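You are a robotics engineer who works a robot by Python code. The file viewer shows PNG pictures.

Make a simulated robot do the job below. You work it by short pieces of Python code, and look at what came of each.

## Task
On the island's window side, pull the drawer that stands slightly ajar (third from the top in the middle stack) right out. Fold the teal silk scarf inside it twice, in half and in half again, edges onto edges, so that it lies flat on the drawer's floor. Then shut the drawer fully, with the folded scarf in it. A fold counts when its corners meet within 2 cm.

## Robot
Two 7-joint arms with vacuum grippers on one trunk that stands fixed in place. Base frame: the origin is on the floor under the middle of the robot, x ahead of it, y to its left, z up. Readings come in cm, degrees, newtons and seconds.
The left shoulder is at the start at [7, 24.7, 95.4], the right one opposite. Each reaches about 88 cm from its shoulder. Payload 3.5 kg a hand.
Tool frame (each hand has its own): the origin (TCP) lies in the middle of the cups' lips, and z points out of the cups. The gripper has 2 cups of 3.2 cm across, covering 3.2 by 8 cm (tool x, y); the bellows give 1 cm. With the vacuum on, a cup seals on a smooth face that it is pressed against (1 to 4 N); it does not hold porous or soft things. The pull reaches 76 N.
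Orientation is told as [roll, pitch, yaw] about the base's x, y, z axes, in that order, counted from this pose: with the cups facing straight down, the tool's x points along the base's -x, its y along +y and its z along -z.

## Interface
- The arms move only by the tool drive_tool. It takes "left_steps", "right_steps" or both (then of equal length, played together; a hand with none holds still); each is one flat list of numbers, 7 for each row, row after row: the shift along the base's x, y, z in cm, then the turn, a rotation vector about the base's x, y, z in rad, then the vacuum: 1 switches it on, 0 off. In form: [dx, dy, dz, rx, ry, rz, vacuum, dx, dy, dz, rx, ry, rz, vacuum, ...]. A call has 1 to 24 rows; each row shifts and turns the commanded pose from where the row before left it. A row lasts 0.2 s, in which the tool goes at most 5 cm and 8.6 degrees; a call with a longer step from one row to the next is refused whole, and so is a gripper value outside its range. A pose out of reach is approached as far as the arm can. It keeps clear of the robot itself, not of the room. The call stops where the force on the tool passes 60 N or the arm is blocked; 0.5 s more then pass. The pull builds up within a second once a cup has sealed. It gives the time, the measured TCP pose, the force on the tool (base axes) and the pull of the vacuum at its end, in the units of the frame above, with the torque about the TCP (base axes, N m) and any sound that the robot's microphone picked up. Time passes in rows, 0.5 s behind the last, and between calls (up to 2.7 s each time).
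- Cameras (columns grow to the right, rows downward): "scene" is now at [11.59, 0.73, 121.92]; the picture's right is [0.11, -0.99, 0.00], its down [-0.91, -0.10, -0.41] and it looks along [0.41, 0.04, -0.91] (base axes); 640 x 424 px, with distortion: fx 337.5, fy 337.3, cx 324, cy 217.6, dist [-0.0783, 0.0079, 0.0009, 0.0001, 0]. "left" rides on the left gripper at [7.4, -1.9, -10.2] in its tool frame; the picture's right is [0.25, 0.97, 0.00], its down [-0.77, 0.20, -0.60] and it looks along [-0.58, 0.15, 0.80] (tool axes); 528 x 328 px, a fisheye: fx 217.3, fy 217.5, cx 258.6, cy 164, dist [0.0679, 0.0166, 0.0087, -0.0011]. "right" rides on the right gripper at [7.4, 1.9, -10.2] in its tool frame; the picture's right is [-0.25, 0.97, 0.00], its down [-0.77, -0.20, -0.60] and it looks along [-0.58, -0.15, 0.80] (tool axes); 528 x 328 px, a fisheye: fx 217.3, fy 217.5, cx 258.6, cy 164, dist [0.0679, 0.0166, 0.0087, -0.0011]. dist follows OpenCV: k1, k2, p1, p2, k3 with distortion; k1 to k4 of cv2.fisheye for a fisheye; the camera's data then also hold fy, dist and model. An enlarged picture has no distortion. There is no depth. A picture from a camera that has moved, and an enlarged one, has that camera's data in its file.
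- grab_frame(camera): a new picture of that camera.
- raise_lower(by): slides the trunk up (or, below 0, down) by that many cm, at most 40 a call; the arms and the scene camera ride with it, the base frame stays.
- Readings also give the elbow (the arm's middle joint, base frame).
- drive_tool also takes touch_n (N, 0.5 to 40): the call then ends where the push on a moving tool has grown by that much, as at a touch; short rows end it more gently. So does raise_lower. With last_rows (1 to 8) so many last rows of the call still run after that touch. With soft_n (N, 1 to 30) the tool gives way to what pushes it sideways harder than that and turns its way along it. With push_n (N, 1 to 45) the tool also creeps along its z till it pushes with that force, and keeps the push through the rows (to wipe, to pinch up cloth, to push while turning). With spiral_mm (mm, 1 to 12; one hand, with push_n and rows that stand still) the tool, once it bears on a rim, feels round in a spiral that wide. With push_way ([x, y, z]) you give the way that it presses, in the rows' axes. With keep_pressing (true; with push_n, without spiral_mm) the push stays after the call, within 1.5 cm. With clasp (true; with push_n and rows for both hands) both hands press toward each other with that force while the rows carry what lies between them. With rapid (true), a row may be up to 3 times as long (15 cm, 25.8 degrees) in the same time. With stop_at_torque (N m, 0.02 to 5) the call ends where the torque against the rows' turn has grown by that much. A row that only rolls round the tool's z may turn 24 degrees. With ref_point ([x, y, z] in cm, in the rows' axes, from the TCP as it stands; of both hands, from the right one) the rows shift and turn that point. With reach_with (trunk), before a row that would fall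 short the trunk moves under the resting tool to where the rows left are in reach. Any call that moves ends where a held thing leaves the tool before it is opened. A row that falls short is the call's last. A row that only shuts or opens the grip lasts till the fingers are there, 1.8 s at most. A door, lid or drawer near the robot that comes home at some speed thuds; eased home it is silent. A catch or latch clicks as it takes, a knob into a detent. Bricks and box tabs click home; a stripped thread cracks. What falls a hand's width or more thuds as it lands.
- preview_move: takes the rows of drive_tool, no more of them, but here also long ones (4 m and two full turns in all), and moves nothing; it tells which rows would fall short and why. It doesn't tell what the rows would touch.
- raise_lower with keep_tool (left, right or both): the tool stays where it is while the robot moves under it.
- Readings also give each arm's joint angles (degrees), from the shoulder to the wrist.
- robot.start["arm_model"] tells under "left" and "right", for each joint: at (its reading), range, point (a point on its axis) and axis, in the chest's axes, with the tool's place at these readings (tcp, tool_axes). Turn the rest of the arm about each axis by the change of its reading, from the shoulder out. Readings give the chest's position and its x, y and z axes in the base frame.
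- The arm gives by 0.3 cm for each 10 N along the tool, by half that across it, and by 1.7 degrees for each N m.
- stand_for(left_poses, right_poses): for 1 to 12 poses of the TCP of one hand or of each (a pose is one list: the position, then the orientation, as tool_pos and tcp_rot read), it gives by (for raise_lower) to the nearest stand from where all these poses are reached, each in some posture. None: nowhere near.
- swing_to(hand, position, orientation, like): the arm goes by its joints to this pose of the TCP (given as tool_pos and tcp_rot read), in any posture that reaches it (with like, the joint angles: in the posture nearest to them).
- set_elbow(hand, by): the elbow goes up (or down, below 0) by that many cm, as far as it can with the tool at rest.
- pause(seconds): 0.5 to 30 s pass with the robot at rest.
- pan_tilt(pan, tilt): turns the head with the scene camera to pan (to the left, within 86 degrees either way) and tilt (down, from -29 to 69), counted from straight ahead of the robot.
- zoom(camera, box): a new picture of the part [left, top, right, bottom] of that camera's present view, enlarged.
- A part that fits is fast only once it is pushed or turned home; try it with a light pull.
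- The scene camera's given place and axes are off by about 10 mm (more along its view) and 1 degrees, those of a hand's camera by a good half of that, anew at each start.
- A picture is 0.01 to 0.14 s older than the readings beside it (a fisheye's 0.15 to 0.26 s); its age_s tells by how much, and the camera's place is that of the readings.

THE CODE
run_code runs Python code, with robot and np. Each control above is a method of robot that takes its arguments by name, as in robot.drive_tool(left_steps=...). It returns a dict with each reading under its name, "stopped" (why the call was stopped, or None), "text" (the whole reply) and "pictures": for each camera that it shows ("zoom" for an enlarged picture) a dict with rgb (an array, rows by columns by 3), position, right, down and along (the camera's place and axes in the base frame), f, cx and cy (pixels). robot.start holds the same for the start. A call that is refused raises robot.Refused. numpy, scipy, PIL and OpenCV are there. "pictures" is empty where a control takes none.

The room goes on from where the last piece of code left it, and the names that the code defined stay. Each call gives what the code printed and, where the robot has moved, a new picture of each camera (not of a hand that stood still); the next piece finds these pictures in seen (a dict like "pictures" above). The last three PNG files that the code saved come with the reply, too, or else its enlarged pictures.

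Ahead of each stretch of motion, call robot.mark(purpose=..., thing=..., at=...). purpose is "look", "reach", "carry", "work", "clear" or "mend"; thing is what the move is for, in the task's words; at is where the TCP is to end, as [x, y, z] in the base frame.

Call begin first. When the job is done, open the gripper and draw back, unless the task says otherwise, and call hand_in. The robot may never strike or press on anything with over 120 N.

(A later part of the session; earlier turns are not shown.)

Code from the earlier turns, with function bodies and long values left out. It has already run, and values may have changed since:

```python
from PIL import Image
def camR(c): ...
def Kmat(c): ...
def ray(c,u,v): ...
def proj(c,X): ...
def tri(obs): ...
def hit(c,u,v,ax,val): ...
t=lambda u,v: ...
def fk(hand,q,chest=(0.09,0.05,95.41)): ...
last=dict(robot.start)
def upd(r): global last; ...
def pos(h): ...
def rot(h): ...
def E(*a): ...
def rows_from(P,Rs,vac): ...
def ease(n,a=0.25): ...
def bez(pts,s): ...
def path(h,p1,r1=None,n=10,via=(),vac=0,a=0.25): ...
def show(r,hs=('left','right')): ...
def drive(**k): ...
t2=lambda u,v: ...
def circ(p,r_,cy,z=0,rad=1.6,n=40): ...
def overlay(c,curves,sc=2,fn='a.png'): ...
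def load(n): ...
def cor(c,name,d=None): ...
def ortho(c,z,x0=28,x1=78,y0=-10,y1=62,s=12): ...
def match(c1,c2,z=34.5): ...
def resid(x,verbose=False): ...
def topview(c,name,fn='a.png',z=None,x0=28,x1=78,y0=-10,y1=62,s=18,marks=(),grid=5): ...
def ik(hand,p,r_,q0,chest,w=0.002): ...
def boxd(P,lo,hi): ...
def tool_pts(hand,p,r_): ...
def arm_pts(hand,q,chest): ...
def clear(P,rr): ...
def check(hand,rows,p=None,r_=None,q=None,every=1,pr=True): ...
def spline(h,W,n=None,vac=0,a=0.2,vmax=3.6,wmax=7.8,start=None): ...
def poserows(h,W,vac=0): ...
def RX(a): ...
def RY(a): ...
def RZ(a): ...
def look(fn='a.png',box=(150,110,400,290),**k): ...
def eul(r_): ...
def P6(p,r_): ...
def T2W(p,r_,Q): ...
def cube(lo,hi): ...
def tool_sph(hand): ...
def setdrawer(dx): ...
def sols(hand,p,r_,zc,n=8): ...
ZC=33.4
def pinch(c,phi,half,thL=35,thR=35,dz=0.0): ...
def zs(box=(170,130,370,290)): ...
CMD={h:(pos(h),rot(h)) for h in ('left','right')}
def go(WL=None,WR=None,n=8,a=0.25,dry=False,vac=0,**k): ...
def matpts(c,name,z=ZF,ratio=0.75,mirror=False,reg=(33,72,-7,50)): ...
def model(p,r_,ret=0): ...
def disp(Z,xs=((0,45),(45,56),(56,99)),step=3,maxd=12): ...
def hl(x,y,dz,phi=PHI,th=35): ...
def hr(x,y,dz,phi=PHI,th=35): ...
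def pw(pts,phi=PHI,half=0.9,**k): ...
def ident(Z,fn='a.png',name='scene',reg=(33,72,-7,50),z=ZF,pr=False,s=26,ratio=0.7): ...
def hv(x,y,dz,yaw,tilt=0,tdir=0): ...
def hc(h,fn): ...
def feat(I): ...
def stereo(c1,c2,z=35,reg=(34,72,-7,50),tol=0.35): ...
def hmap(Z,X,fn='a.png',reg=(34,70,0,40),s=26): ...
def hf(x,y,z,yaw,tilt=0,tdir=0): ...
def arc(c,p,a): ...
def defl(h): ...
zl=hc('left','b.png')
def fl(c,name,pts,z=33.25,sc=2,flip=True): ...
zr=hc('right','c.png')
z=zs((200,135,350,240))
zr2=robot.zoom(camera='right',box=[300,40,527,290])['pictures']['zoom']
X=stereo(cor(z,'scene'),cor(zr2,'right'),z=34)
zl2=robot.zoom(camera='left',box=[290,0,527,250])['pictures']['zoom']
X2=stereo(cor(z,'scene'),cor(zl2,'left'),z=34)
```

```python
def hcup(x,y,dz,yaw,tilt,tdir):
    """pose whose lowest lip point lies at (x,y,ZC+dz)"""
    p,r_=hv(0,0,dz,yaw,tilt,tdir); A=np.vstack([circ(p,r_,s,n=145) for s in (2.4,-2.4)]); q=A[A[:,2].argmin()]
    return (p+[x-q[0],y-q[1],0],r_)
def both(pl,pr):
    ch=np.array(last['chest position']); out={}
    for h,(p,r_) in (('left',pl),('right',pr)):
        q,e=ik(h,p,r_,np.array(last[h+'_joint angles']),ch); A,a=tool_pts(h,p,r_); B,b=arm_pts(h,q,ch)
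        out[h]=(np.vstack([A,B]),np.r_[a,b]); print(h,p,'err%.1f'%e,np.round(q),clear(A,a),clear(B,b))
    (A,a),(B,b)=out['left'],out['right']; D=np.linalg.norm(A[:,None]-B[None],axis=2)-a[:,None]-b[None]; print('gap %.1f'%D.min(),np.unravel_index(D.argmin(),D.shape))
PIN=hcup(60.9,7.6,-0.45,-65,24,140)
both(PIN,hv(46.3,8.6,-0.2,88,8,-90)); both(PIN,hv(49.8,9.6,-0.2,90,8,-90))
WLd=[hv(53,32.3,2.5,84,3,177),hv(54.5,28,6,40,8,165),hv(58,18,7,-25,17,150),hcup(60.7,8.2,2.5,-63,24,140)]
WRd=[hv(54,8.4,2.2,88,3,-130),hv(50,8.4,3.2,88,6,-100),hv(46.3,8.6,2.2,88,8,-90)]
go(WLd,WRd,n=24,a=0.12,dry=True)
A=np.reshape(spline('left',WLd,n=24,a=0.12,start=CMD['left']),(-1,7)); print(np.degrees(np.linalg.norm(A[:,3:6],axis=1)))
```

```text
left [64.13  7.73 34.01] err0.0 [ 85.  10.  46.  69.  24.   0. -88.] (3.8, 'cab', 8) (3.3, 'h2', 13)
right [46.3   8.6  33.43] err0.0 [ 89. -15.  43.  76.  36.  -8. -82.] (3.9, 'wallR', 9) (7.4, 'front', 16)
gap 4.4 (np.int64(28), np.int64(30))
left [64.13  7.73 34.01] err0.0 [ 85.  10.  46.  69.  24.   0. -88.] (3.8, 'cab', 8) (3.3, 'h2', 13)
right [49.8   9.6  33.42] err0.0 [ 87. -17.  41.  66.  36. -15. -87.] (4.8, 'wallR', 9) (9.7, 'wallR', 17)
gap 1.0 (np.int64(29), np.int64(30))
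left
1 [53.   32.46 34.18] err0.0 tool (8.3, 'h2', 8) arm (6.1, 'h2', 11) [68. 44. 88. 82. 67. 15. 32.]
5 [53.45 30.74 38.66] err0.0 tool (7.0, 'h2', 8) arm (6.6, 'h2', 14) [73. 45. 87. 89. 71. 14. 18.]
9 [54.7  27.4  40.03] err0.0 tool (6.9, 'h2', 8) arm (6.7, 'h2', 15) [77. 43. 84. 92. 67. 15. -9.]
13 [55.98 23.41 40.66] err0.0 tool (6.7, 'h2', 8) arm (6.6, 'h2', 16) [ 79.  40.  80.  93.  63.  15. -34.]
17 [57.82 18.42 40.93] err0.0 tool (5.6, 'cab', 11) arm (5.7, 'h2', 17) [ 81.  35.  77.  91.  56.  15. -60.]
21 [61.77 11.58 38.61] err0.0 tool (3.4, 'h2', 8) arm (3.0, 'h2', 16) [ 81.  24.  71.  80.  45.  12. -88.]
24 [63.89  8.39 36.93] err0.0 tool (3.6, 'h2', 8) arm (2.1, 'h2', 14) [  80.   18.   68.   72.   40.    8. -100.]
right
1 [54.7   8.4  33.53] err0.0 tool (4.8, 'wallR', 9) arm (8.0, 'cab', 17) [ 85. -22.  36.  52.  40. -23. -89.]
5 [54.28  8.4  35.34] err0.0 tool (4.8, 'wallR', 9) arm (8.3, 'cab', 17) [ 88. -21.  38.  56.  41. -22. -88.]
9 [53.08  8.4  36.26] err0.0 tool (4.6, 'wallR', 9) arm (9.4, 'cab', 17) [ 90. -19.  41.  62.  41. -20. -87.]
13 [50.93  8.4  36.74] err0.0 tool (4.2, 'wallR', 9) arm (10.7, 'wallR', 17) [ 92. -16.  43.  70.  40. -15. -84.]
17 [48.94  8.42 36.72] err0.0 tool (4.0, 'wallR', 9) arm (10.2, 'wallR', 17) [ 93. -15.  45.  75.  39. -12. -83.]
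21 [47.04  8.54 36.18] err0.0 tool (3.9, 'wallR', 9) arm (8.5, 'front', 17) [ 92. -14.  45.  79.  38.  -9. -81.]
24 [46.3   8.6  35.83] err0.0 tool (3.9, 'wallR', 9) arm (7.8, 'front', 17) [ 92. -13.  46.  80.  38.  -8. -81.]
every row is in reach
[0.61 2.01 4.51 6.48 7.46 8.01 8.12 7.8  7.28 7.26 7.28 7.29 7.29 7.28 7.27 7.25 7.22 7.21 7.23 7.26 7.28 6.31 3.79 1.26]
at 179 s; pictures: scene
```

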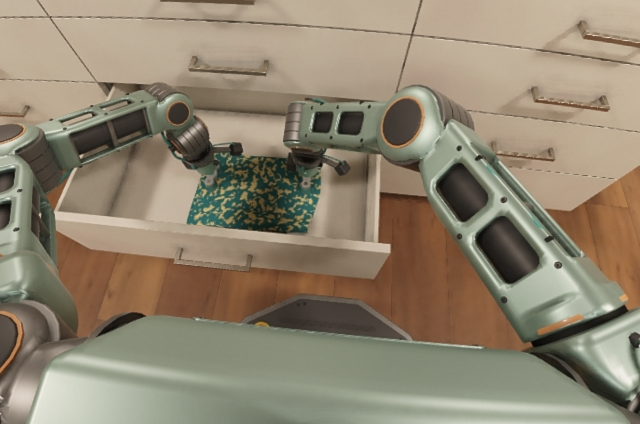

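```python
import inspect
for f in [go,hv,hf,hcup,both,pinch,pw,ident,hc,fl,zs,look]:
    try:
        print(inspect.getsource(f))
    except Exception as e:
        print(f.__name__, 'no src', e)
print(pos('left'),pos('right'))
ident(33.6)
```

```text
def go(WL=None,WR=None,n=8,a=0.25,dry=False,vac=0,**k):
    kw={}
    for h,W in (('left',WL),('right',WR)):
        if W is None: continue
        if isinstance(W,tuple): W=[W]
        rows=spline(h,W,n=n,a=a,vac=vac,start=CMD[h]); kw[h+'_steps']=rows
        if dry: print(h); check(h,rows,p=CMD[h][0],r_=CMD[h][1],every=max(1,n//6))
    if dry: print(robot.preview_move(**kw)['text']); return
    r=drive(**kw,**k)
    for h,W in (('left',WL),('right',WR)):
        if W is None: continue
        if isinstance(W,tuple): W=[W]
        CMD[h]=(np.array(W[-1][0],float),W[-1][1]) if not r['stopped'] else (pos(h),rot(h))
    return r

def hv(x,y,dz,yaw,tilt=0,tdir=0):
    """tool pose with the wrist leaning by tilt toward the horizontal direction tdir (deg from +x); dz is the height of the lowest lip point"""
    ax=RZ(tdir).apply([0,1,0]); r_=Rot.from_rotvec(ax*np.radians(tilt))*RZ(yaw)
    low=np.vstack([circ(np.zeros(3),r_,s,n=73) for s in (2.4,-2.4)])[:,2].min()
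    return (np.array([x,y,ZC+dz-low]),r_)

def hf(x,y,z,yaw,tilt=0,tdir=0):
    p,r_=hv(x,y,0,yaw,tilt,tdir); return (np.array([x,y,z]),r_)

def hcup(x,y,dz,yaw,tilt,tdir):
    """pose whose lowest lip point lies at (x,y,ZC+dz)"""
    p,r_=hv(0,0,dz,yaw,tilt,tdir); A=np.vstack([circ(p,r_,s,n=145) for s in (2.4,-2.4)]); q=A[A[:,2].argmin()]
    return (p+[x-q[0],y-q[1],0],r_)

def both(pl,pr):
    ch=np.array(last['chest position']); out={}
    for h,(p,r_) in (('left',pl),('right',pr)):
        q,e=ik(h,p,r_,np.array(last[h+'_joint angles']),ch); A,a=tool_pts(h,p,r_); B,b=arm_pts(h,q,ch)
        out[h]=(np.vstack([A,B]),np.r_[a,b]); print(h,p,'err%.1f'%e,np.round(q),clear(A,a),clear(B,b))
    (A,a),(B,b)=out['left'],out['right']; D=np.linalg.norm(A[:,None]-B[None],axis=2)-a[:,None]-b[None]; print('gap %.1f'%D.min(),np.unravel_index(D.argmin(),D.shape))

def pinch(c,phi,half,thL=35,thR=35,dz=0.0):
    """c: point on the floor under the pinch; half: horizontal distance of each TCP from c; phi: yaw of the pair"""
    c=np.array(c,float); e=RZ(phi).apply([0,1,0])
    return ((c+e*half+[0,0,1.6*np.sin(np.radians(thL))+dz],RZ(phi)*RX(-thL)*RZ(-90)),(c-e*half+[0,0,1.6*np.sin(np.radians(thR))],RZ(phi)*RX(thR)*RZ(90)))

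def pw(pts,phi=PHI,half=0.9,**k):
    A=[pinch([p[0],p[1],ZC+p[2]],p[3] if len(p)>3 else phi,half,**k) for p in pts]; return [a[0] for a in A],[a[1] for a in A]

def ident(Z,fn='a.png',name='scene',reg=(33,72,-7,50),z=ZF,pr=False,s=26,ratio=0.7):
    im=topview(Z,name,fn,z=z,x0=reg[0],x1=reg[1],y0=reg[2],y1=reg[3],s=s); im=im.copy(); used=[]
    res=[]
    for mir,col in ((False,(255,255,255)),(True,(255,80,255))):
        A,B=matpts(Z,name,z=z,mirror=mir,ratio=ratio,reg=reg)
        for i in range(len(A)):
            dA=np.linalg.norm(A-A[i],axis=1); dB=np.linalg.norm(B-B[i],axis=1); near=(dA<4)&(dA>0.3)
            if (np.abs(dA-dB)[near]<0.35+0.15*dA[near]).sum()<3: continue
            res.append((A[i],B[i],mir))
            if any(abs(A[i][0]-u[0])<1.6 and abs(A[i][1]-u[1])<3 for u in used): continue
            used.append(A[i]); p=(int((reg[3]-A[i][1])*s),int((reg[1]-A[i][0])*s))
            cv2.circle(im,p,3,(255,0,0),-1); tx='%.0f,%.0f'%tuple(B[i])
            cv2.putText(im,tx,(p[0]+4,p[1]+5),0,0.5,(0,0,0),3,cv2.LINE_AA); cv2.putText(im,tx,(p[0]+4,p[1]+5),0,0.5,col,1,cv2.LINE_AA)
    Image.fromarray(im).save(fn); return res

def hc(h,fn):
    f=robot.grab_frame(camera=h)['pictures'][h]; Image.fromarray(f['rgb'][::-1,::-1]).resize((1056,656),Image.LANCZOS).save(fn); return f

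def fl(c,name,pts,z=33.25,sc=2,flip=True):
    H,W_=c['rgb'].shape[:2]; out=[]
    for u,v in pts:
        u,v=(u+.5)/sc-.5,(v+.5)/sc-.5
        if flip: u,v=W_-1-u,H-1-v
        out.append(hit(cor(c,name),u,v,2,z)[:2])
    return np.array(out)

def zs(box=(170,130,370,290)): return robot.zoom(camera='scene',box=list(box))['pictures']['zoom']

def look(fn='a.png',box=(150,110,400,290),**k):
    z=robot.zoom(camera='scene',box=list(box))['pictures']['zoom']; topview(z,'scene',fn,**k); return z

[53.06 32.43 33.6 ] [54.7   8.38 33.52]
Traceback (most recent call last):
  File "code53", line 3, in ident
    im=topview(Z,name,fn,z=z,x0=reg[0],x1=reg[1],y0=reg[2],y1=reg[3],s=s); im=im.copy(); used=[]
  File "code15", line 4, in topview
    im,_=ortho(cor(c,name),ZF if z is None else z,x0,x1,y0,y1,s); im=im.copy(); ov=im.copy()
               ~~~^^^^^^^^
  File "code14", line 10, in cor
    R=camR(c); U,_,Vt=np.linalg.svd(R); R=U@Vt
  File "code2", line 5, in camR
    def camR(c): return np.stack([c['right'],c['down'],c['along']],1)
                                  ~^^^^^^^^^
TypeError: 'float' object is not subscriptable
at 179 s; pictures: none, as the robot has not moved
```

```python
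Z=zs((170,100,390,260)); ident(Z,reg=(34,70,-4,40))
fL=hc('left','b.png'); fR=hc('right','c.png')
```

```text
at 179 s; pictures: a.png, b.png, c.png
```

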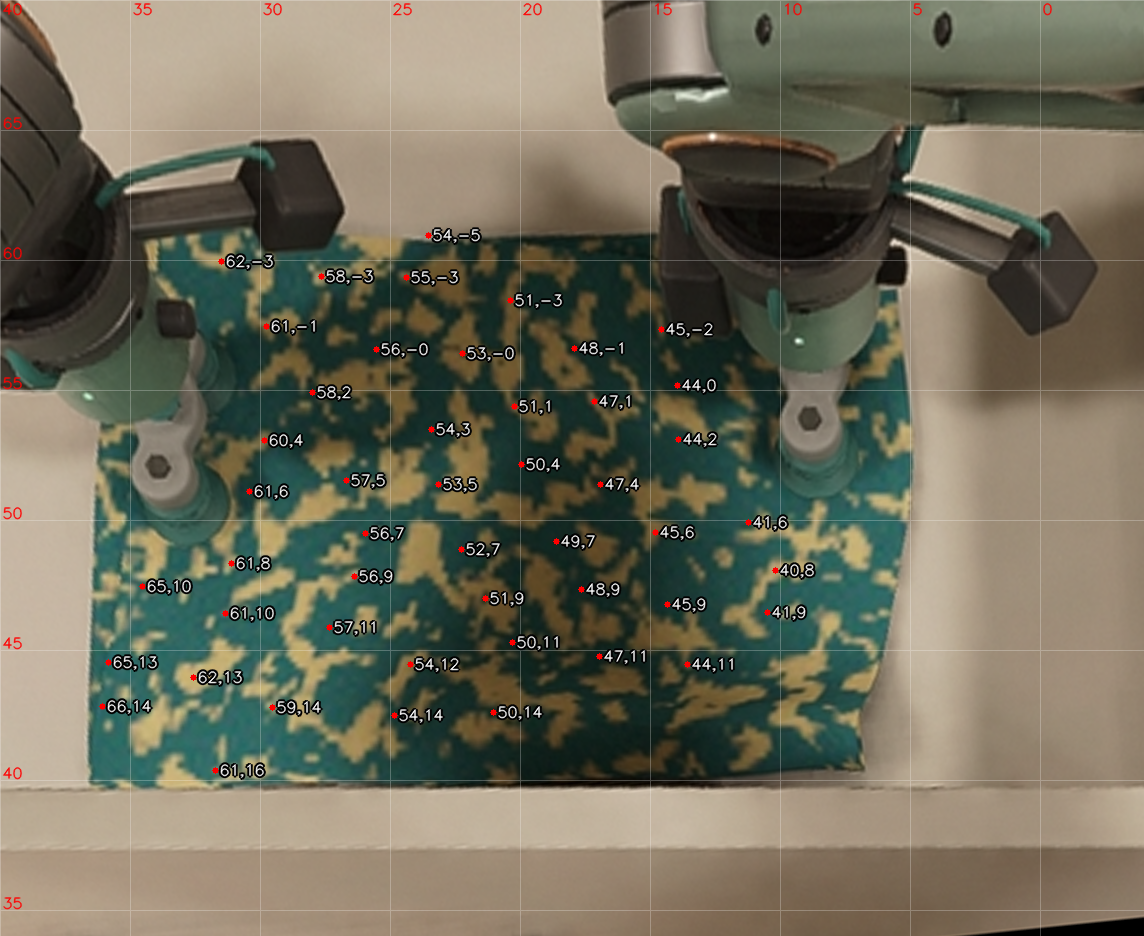

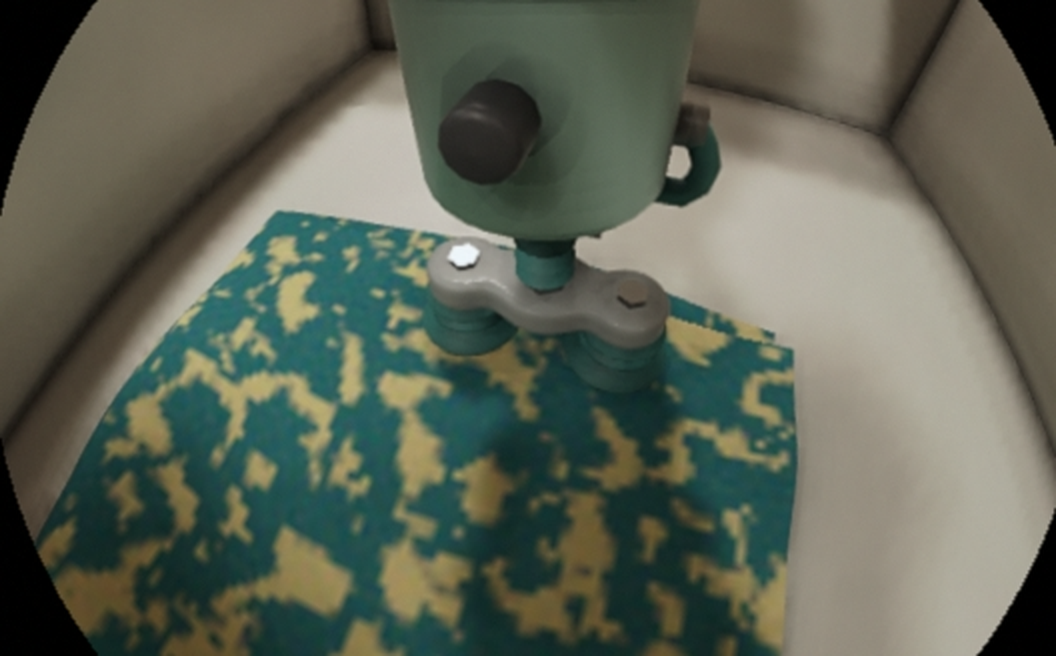

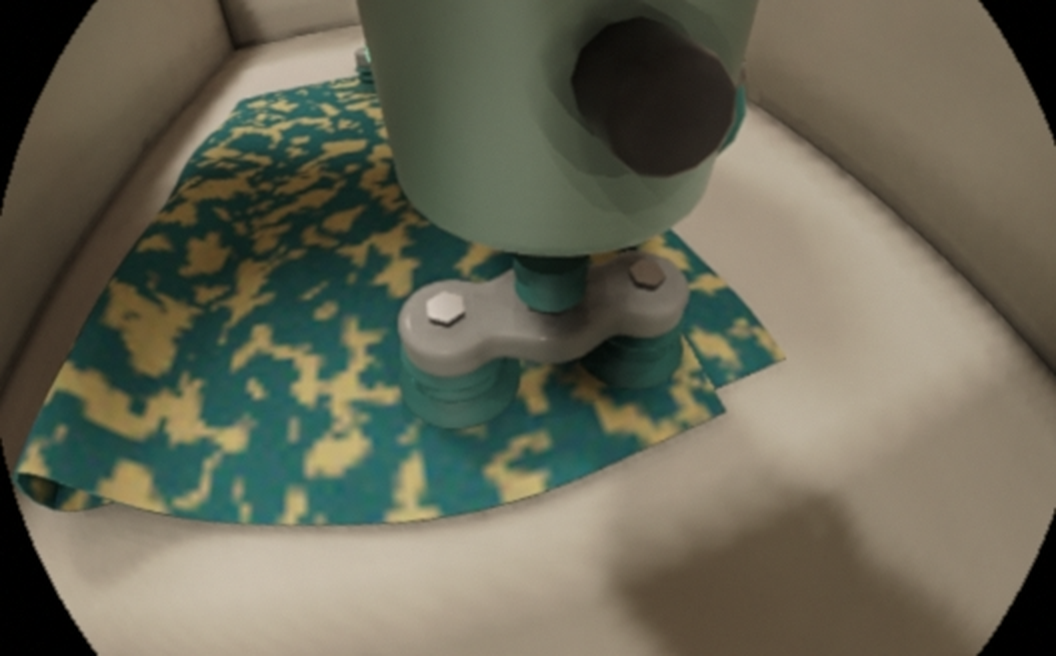

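```python
PIN=hcup(60.9,7.6,-0.45,-65,24,140)
for tl in (8,12,16):
    print('tilt',tl); both(PIN,hv(49.8,9.6,-0.2,90,tl,-90))
print(); both(PIN,hv(46.3,8.6,-0.2,88,12,-90))
```

```text
tilt 8
left [64.13  7.73 34.01] err0.0 [ 85.  10.  46.  69.  24.   0. -88.] (3.8, 'cab', 8) (3.3, 'h2', 13)
right [49.8   9.6  33.42] err0.0 [ 87. -17.  41.  66.  36. -15. -87.] (4.8, 'wallR', 9) (9.7, 'wallR', 17)
gap 1.0 (np.int64(29), np.int64(30))
tilt 12
left [64.13  7.73 34.01] err0.0 [ 85.  10.  46.  69.  24.   0. -88.] (3.8, 'cab', 8) (3.3, 'h2', 13)
right [49.8   9.6  33.53] err0.0 [ 87. -14.  43.  69.  32. -12. -88.] (4.2, 'wallR', 9) (8.4, 'wallR', 17)
gap 1.9 (np.int64(29), np.int64(30))
tilt 16
left [64.13  7.73 34.01] err0.0 [ 85.  10.  46.  69.  24.   0. -88.] (3.8, 'cab', 8) (3.3, 'h2', 13)
right [49.8   9.6  33.64] err0.0 [ 87. -11.  43.  72.  29. -10. -89.] (3.6, 'wallR', 9) (7.1, 'wallR', 17)
gap 2.8 (np.int64(29), np.int64(30))

left [64.13  7.73 34.01] err0.0 [ 85.  10.  46.  69.  24.   0. -88.] (3.8, 'cab', 8) (3.3, 'h2', 13)
right [46.3   8.6  33.55] err0.0 [ 89. -12.  44.  79.  32.  -6. -83.] (3.3, 'wallR', 9) (7.4, 'front', 16)
gap 5.2 (np.int64(29), np.int64(30))
at 179 s; pictures: none, as the robot has not moved
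```

```python
WLd=[hv(53,32.3,2.5,84,3,177),hv(54.5,28,6,40,8,165),hv(58,18,7,-25,17,150),hcup(61.0,7.8,1.5,-64,24,140)]
WRd=[hv(54,8.4,2.2,88,3,-130),hv(50,8.4,3.2,88,8,-100),hv(46.8,8.4,2.2,88,13,-90)]
go(WLd,WRd,n=24,a=0.12,dry=True)
```

```text
left
1 [53.   32.46 34.18] err0.0 tool (8.3, 'h2', 8) arm (6.1, 'h2', 11) [68. 44. 88. 82. 67. 15. 32.]
5 [53.45 30.72 38.68] err0.0 tool (7.0, 'h2', 8) arm (6.6, 'h2', 14) [73. 45. 87. 89. 71. 14. 18.]
9 [54.72 27.36 40.04] err0.0 tool (6.9, 'h2', 8) arm (6.7, 'h2', 15) [77. 43. 84. 92. 67. 15. -9.]
13 [56.   23.34 40.67] err0.0 tool (6.7, 'h2', 8) arm (6.6, 'h2', 16) [ 79.  40.  80.  93.  62.  15. -34.]
17 [57.88 18.29 40.93] err0.0 tool (5.6, 'cab', 11) arm (5.7, 'h2', 17) [ 81.  34.  77.  91.  56.  15. -60.]
21 [62.02 11.26 38.  ] err0.0 tool (3.5, 'h2', 8) arm (2.9, 'h2', 15) [ 80.  23.  71.  79.  44.  11. -90.]
24 [64.23  7.99 35.95] err0.0 tool (3.7, 'cab', 8) arm (2.1, 'h2', 13) [  79.   17.   67.   69.   39.    7. -101.]
right
1 [54.7   8.4  33.53] err0.0 tool (4.8, 'wallR', 9) arm (8.0, 'cab', 17) [ 85. -22.  36.  52.  40. -23. -89.]
5 [54.31  8.4  35.26] err0.0 tool (4.8, 'wallR', 9) arm (8.3, 'cab', 17) [ 88. -21.  38.  56.  41. -22. -88.]
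9 [53.25  8.4  36.22] err0.0 tool (4.6, 'wallR', 9) arm (9.2, 'cab', 17) [ 90. -19.  40.  62.  41. -20. -87.]
13 [51.25  8.4  36.76] err0.0 tool (4.1, 'wallR', 9) arm (10.4, 'wallR', 17) [ 92. -16.  43.  70.  39. -15. -85.]
17 [49.31  8.4  36.82] err0.0 tool (3.6, 'wallR', 9) arm (9.6, 'wallR', 17) [ 93. -13.  45.  76.  37. -10. -83.]
21 [47.5   8.4  36.31] err0.0 tool (3.1, 'wallR', 9) arm (8.4, 'wallR', 17) [ 92. -10.  46.  81.  34.  -7. -83.]
24 [46.8   8.4  35.98] err0.0 tool (2.9, 'wallR', 9) arm (7.9, 'wallR', 17) [ 91.  -9.  46.  82.  33.  -6. -83.]
every row is in reach
at 179 s; pictures: scene
```

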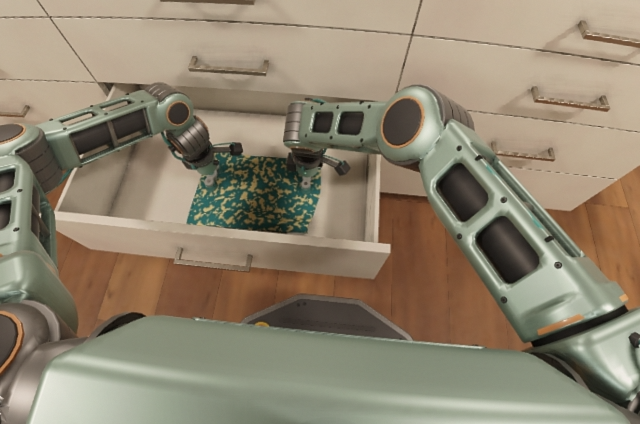

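```python
robot.mark(purpose='reach',thing='teal silk scarf (right corners of the first fold)',at=[64.2,8.0,36.0])
r=go(WLd,WRd,n=24,a=0.12); show(r) if False else None
print(r['stopped'],pos('left'),pos('right'))
fL=hc('left','b.png'); fR=hc('right','c.png')
```

```text
t 184.6 stopped None chest [0.04, 0.1, 80.54] []
  left [64.12, 7.96, 35.82] [10.2, -22.0, -65.8] F [0.7, 0.0, -0.3] T [-0.03, -0.03, 0.01] pull 0.1 q [78.0, 17.0, 68.5, 69.2, 39.0, 7.7, -102.0] el [41.16, 32.2, 72.26]
  right [46.7, 8.19, 36.24] [0.5, -12.9, 87.5] F [-0.1, -0.2, 1.2] T [-0.01, 0.01, 0.0] pull 0.0 q [91.3, -9.1, 46.9, 82.1, 34.1, -5.7, -82.8] el [42.05, -17.0, 79.15]
None [64.12  7.96 35.82] [46.7   8.19 36.24]
at 185 s; pictures: scene, right, left, b.png, c.png
```

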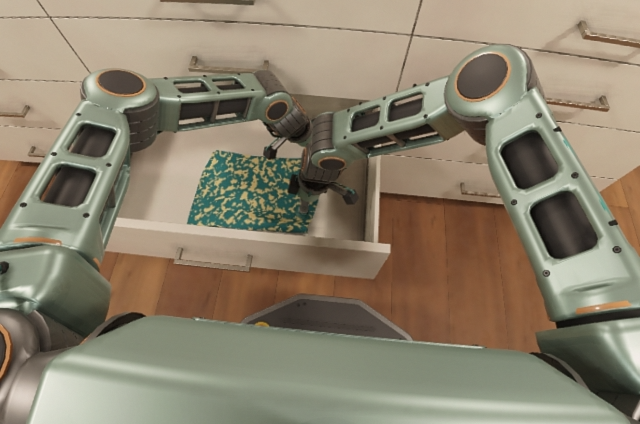

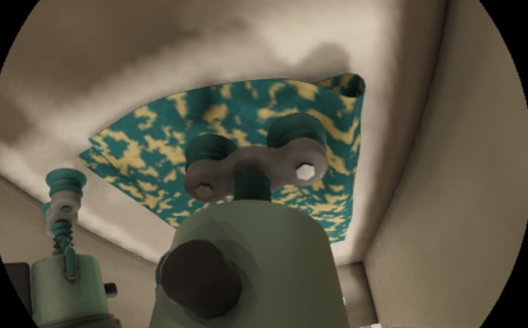

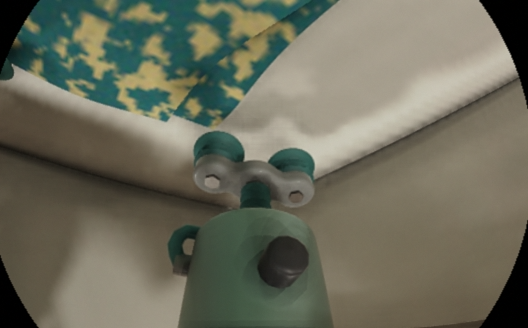

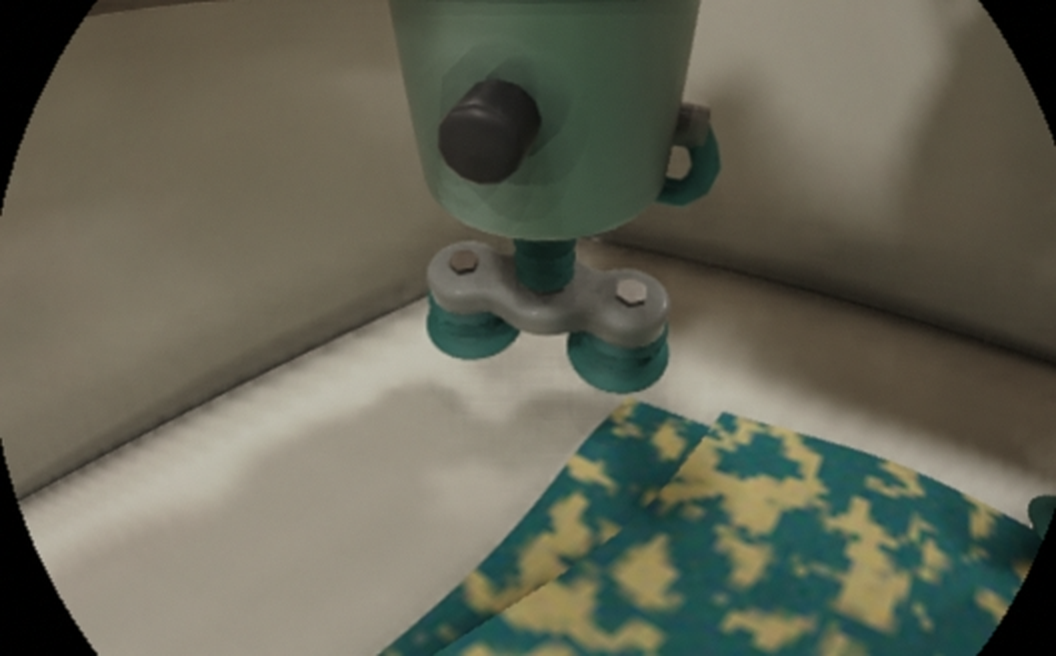

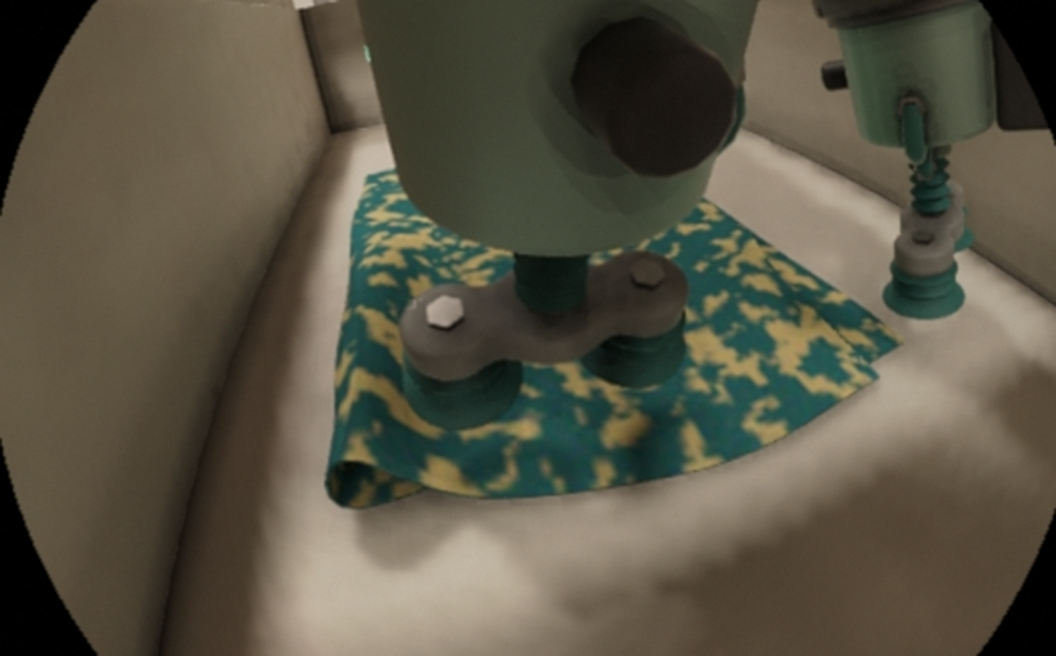

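```python
print(fl(fL,'left',[(636,400),(724,412),(712,428),(520,520),(380,655),(440,650)]))
print(fl(fR,'right',[(903,344),(879,377),(872,364)]))
def uvf(c,u,v): H,W_=c['rgb'].shape[:2]; return (W_-1-((u+.5)/2-.5),H-1-((v+.5)/2-.5))
```

```text
[[61.81  6.04]
 [59.    4.91]
 [59.03  5.88]
 [61.56 12.09]
 [61.26 16.79]
 [60.43 15.75]]
[[61.55  6.36]
 [58.84  5.48]
 [59.11  6.11]]
at 185 s; pictures: none, as the robot has not moved
```

```python
PIN=hcup(61.0,7.3,-0.45,-65,24,140)
R0=hv(46.6,9.2,-0.2,88,13,-90)
both(PIN,hv(49.8,10.0,-0.2,90,14,-90))
robot.mark(purpose='work',thing='teal silk scarf (lay the right corners of the first fold onto each other)',at=[64.2,7.4,34.0])
r=go([PIN],[R0],n=6,a=0.3)
print(PIN[0],R0[0])
fL=hc('left','b.png'); fR=hc('right','c.png')
```

```text
left [64.23  7.43 34.01] err0.0 [  76.   15.   67.   66.   37.    7. -104.] (3.7, 'cab', 8) (2.5, 'h2', 11)
right [49.8  10.   33.59] err0.0 [ 87. -13.  44.  70.  31. -11. -89.] (4.3, 'wallR', 9) (8.2, 'wallR', 17)
gap 2.0 (np.int64(30), np.int64(30))
t 186.1 stopped None chest [0.04, 0.1, 80.54] []
  left [64.08, 7.36, 33.99] [10.4, -21.5, -66.9] F [0.0, -0.5, 0.6] T [-0.01, 0.0, 0.02] pull 0.0 q [76.5, 14.9, 67.1, 65.8, 37.5, 6.6, -103.5] el [41.27, 31.18, 71.16]
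  right [46.52, 9.17, 33.68] [0.5, -12.8, 87.5] F [0.2, 0.2, 1.0] T [-0.02, 0.01, -0.03] pull 0.1 q [88.0, -11.3, 45.2, 77.9, 33.0, -5.7, -83.6] el [41.46, -15.48, 77.16]
[64.23  7.43 34.01] [46.6   9.2  33.58]
at 186 s; pictures: scene, right, left, b.png, c.png
```

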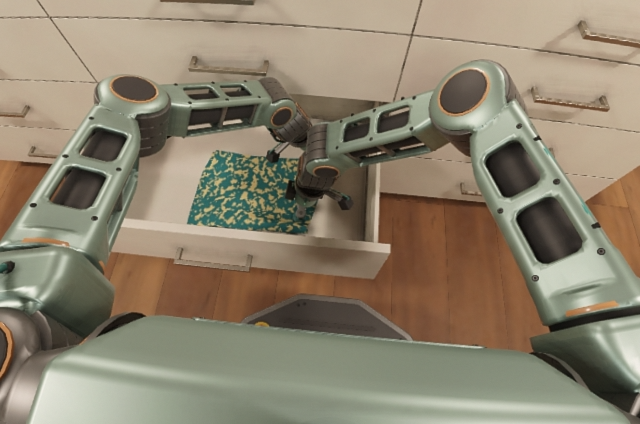

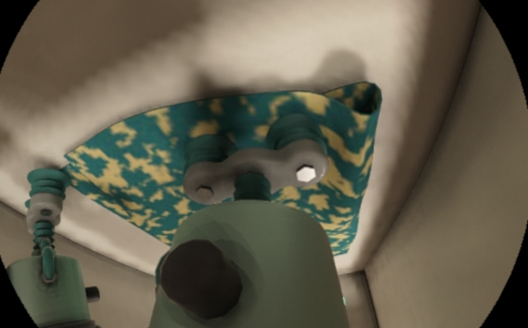

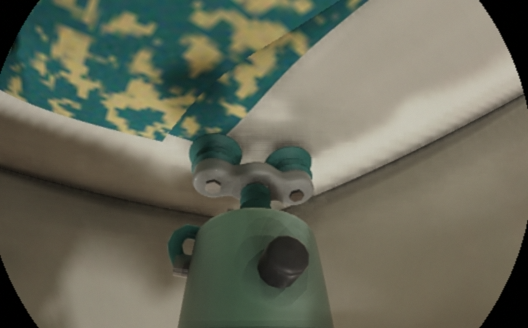

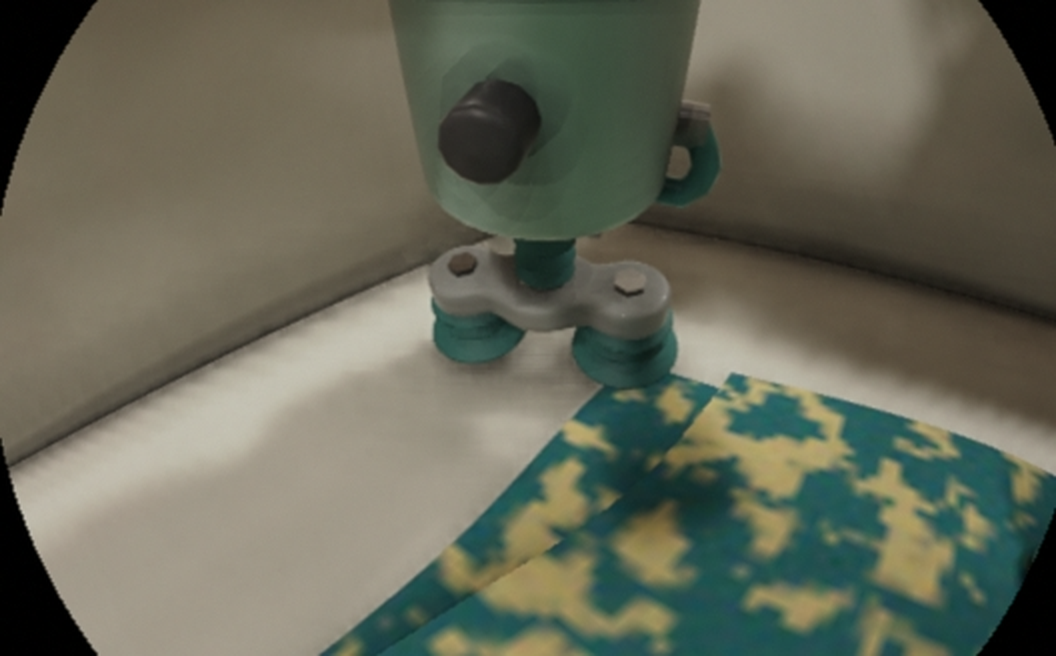

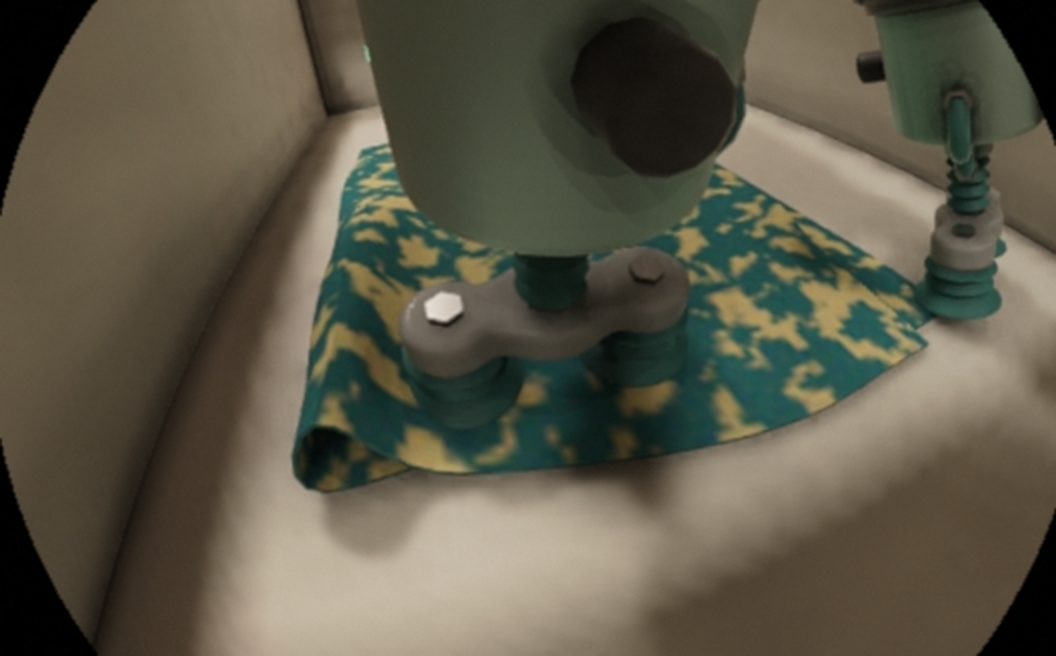

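```python
print(fl(fL,'left',[(731,373),(717,388)]))
r=go(None,[hv(48.4,9.7,-0.17,89,13,-90)],n=5,a=0.3)
fL=hc('left','b.png'); fR=hc('right','c.png')
```

```text
[[58.82  4.67]
 [58.91  5.63]]
t 187.5 stopped None chest [0.03, 0.11, 80.54] []
  right [48.19, 9.42, 33.75] [0.0, -12.9, 88.7] F [-0.1, -0.2, 0.5] T [-0.02, -0.02, 0.0] pull 0.2 q [87.7, -12.5, 44.3, 73.7, 32.5, -8.5, -85.6] el [41.37, -14.91, 76.83]
at 188 s; pictures: scene, right, b.png, c.png
```

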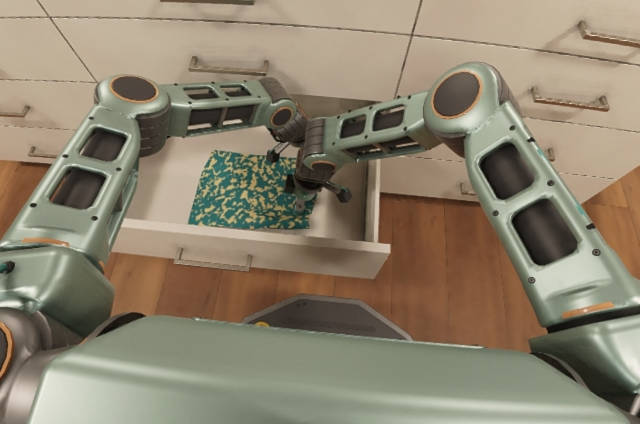

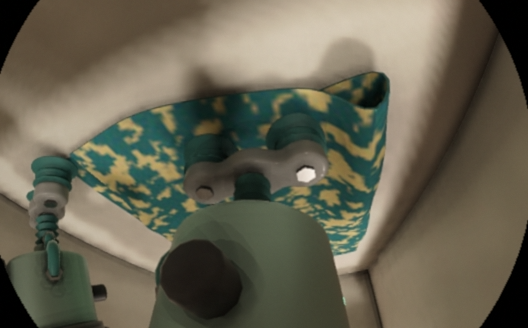

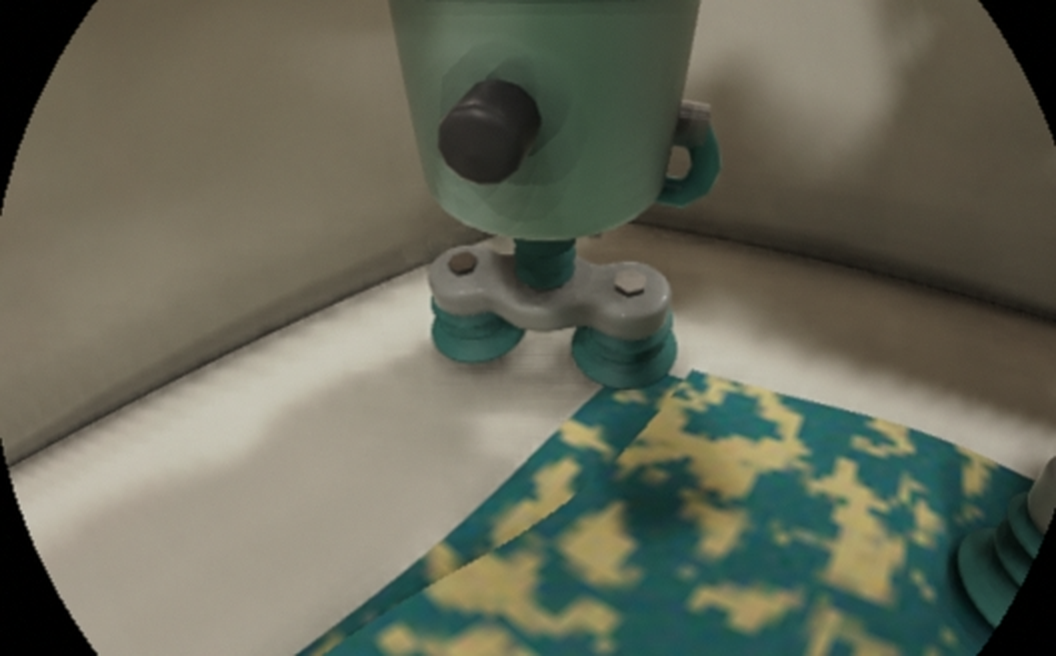

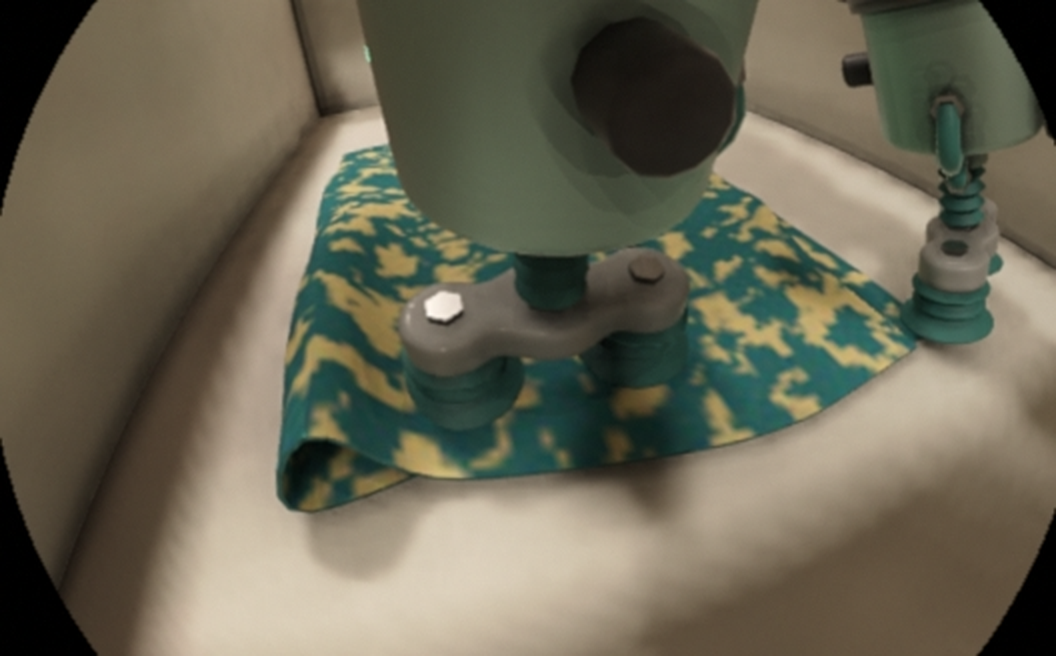

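```python
print(fl(fL,'left',[(692,371),(685,380),(600,388),(296,655)]))
print(fl(fR,'right',[(916,348),(850,385),(700,455),(500,478),(415,475),(350,500),(295,511)]))
Z=zs((170,100,390,260)); ident(Z,reg=(34,70,-4,40))
z=robot.zoom(camera='left',box=[130,100,290,200])['pictures']['zoom']; Image.fromarray(z['rgb'][::-1,::-1]).save('b.png')
z=robot.zoom(camera='right',box=[280,50,420,150])['pictures']['zoom']; Image.fromarray(z['rgb'][::-1,::-1]).save('c.png')
```

```text
[[59.92  5.24]
 [59.91  5.79]
 [61.85  7.54]
 [61.55 17.55]]
[[60.15  6.34]
 [56.42  6.07]
 [51.    5.76]
 [46.37  6.69]
 [44.42  7.3 ]
 [42.78  6.98]
 [41.35  6.95]]
at 188 s; pictures: a.png, b.png, c.png
```

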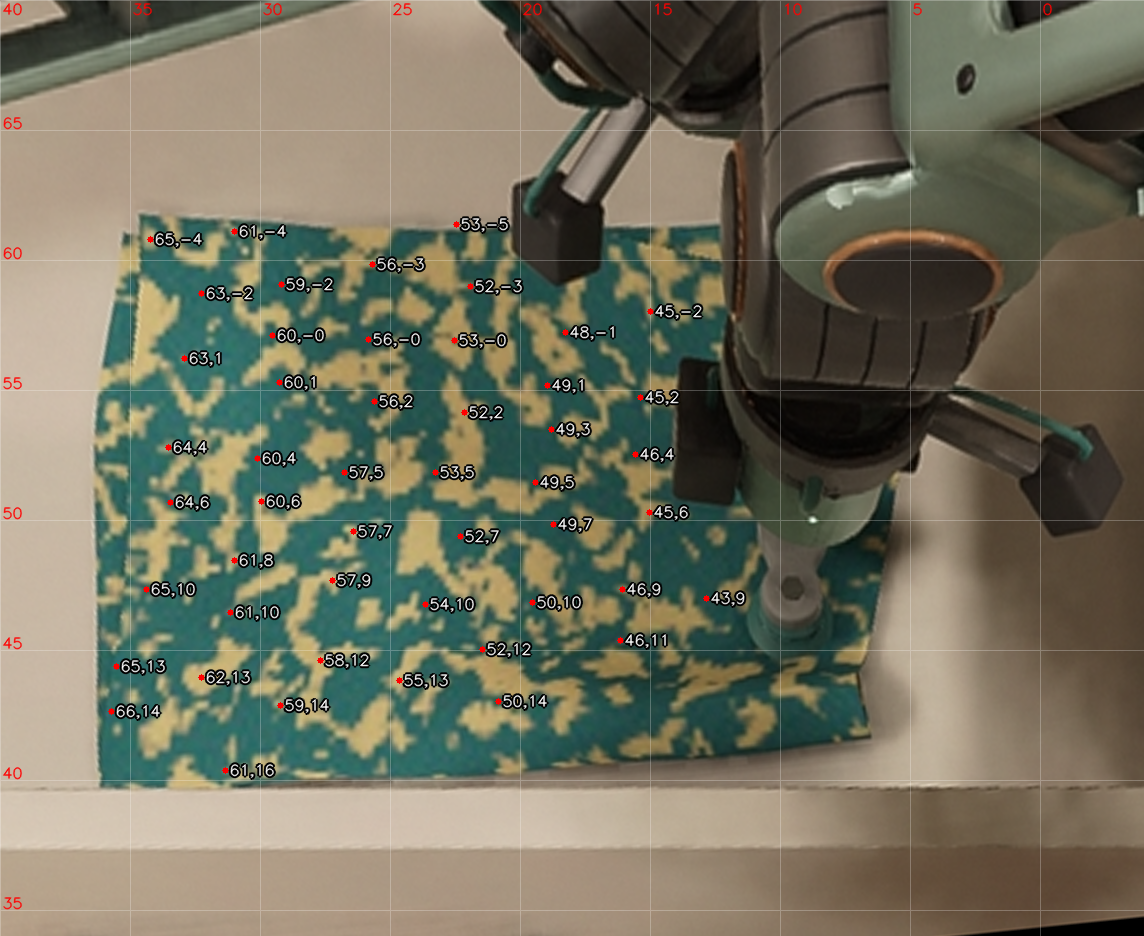

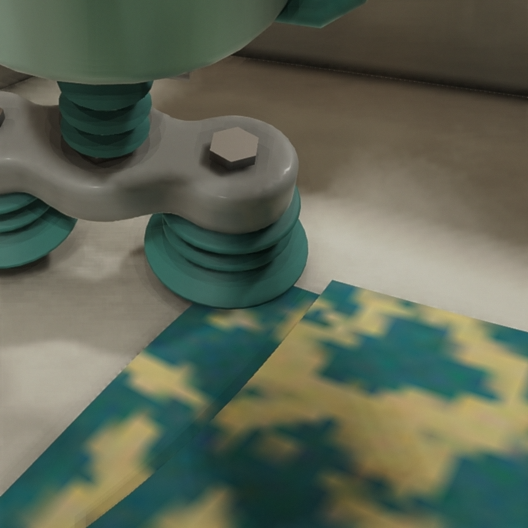

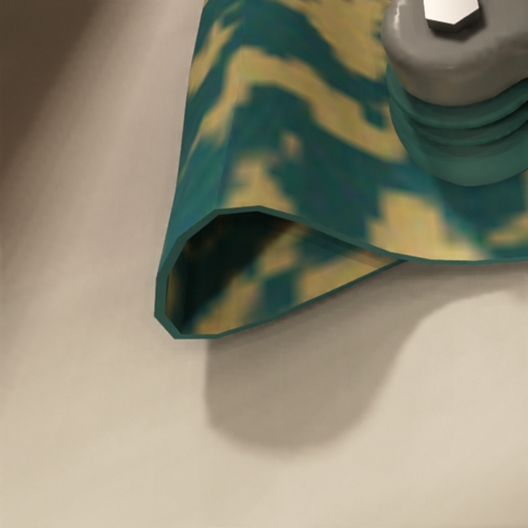

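```python
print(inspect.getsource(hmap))
fL=robot.grab_frame(camera='left')['pictures']['left']; fR=robot.grab_frame(camera='right')['pictures']['right']
P=stereo(cor(fL,'left'),cor(fR,'right'),z=33.6,reg=(38,66,2,30))
print(len(P))
P2=stereo(cor(Z,'scene'),cor(fR,'right'),z=33.6,reg=(38,66,2,38)); print(len(P2))
P3=stereo(cor(Z,'scene'),cor(fL,'left'),z=33.6,reg=(38,66,2,38)); print(len(P3))
hmap(np.vstack([p for p in (P,P2,P3) if len(p)]))
z=robot.zoom(camera='right',box=[50,60,260,200])['pictures']['zoom']; Image.fromarray(z['rgb'][::-1,::-1]).save('c.png')
```

```text
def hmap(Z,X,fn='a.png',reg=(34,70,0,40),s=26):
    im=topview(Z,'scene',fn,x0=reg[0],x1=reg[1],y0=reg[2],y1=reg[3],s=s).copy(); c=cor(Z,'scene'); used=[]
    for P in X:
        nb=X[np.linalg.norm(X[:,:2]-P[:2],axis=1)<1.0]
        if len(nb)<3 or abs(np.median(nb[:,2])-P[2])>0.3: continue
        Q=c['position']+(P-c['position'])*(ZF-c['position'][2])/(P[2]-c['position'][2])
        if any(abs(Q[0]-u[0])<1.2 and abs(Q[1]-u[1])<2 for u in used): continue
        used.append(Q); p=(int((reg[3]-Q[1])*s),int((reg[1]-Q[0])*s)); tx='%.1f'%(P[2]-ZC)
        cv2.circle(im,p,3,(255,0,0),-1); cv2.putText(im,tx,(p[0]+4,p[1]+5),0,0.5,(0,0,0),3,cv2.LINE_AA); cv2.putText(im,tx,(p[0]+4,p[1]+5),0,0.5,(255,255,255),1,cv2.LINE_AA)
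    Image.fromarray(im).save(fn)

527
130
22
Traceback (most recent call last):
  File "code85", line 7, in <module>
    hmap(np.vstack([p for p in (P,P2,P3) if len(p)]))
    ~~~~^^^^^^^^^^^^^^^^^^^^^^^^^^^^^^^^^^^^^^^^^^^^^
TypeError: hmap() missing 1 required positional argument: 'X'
at 188 s; pictures: none, as the robot has not moved
```

```python
hmap(Z,np.vstack([P,P2,P3]))
for x0 in range(40,62,2):
    row=[]
    for y0 in range(4,20,3):
        Q=np.vstack([P,P2,P3]); m=(abs(Q[:,0]-x0-1)<1)&(abs(Q[:,1]-y0-1.5)<1.5)
        row.append('%5.1f'%(np.median(Q[m,2])-ZC) if m.sum()>1 else '    .')
    print(x0+1,' '.join(row))
z=robot.zoom(camera='right',box=[50,60,260,200])['pictures']['zoom']; Image.fromarray(z['rgb'][::-1,::-1]).save('c.png')
```

```text
41     .     .     .     .     .     .
43     .     .     .     .     .     .
45   6.9   0.3     .     .   0.3     .
47   0.3   0.2     .   0.1   0.2     .
49   0.2     .     .   0.1     .     .
51   0.5   0.4     .     .     .     .
53   0.4   0.4     .     .     .     .
55   0.4   0.4   0.5     .     .     .
57   0.4   0.5   0.5   0.3     .     .
59   0.4   0.4   0.5   0.5     .     .
61     .   0.2   0.2   0.7     .     .
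at 188 s; pictures: a.png, c.png
```

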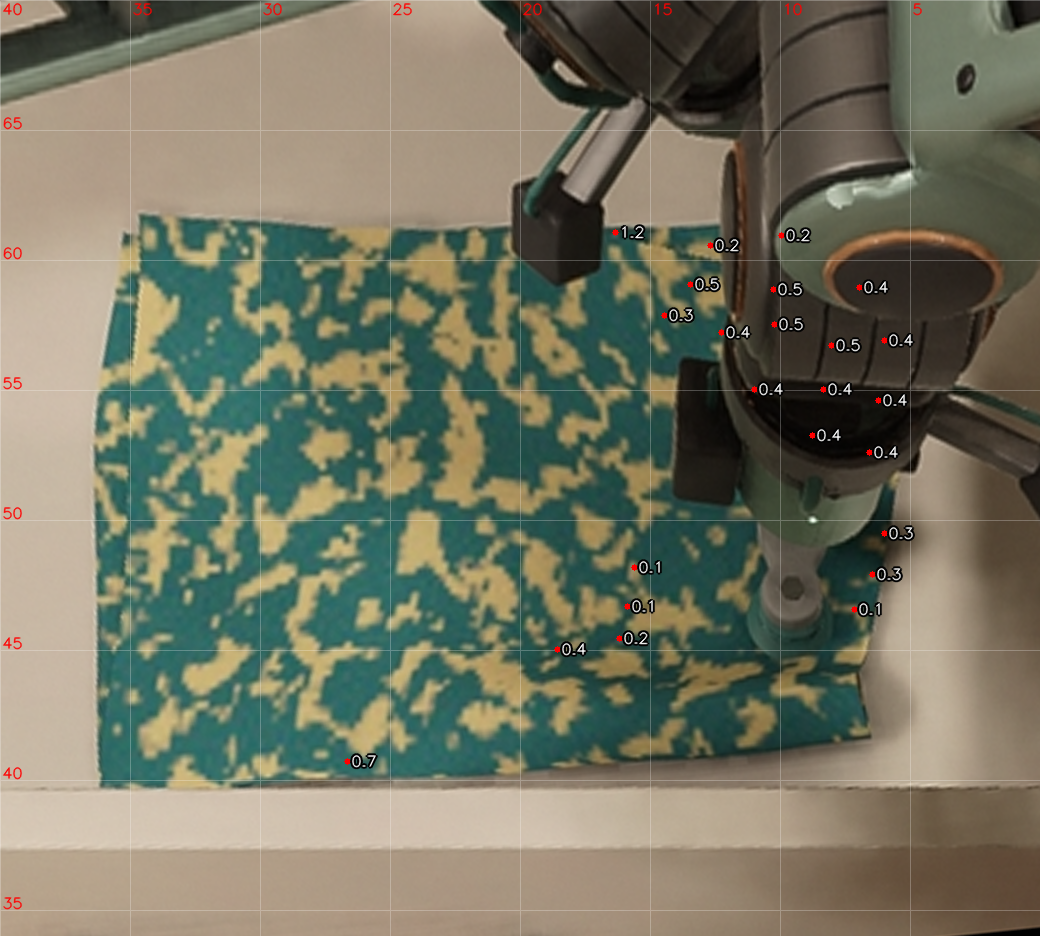

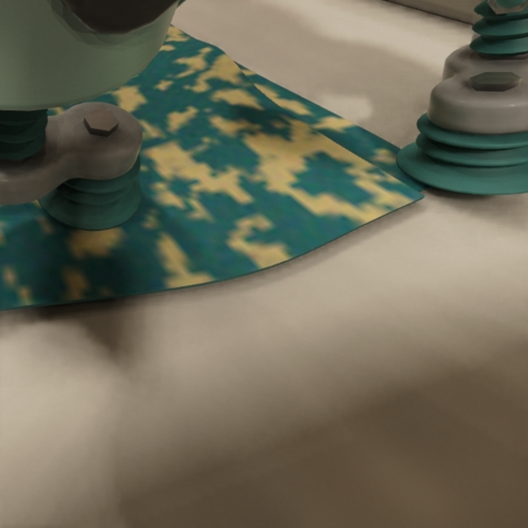

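```python
P1=hcup(61.0,7.3,-0.45,-65,24,140); P2_=hcup(61.2,7.8,1.6,-65,24,140)
Ra=hv(49.2,10.0,-0.17,89.5,13.5,-90); Rb=hv(49.95,10.3,-0.17,90,14,-90)
rl=poserows('left',[P1,P1,P1,P1,hcup(61.05,7.4,0.4,-65,24,140),P2_,P2_]) if False else None
```

```text
at 188 s; pictures: none, as the robot has not moved
```

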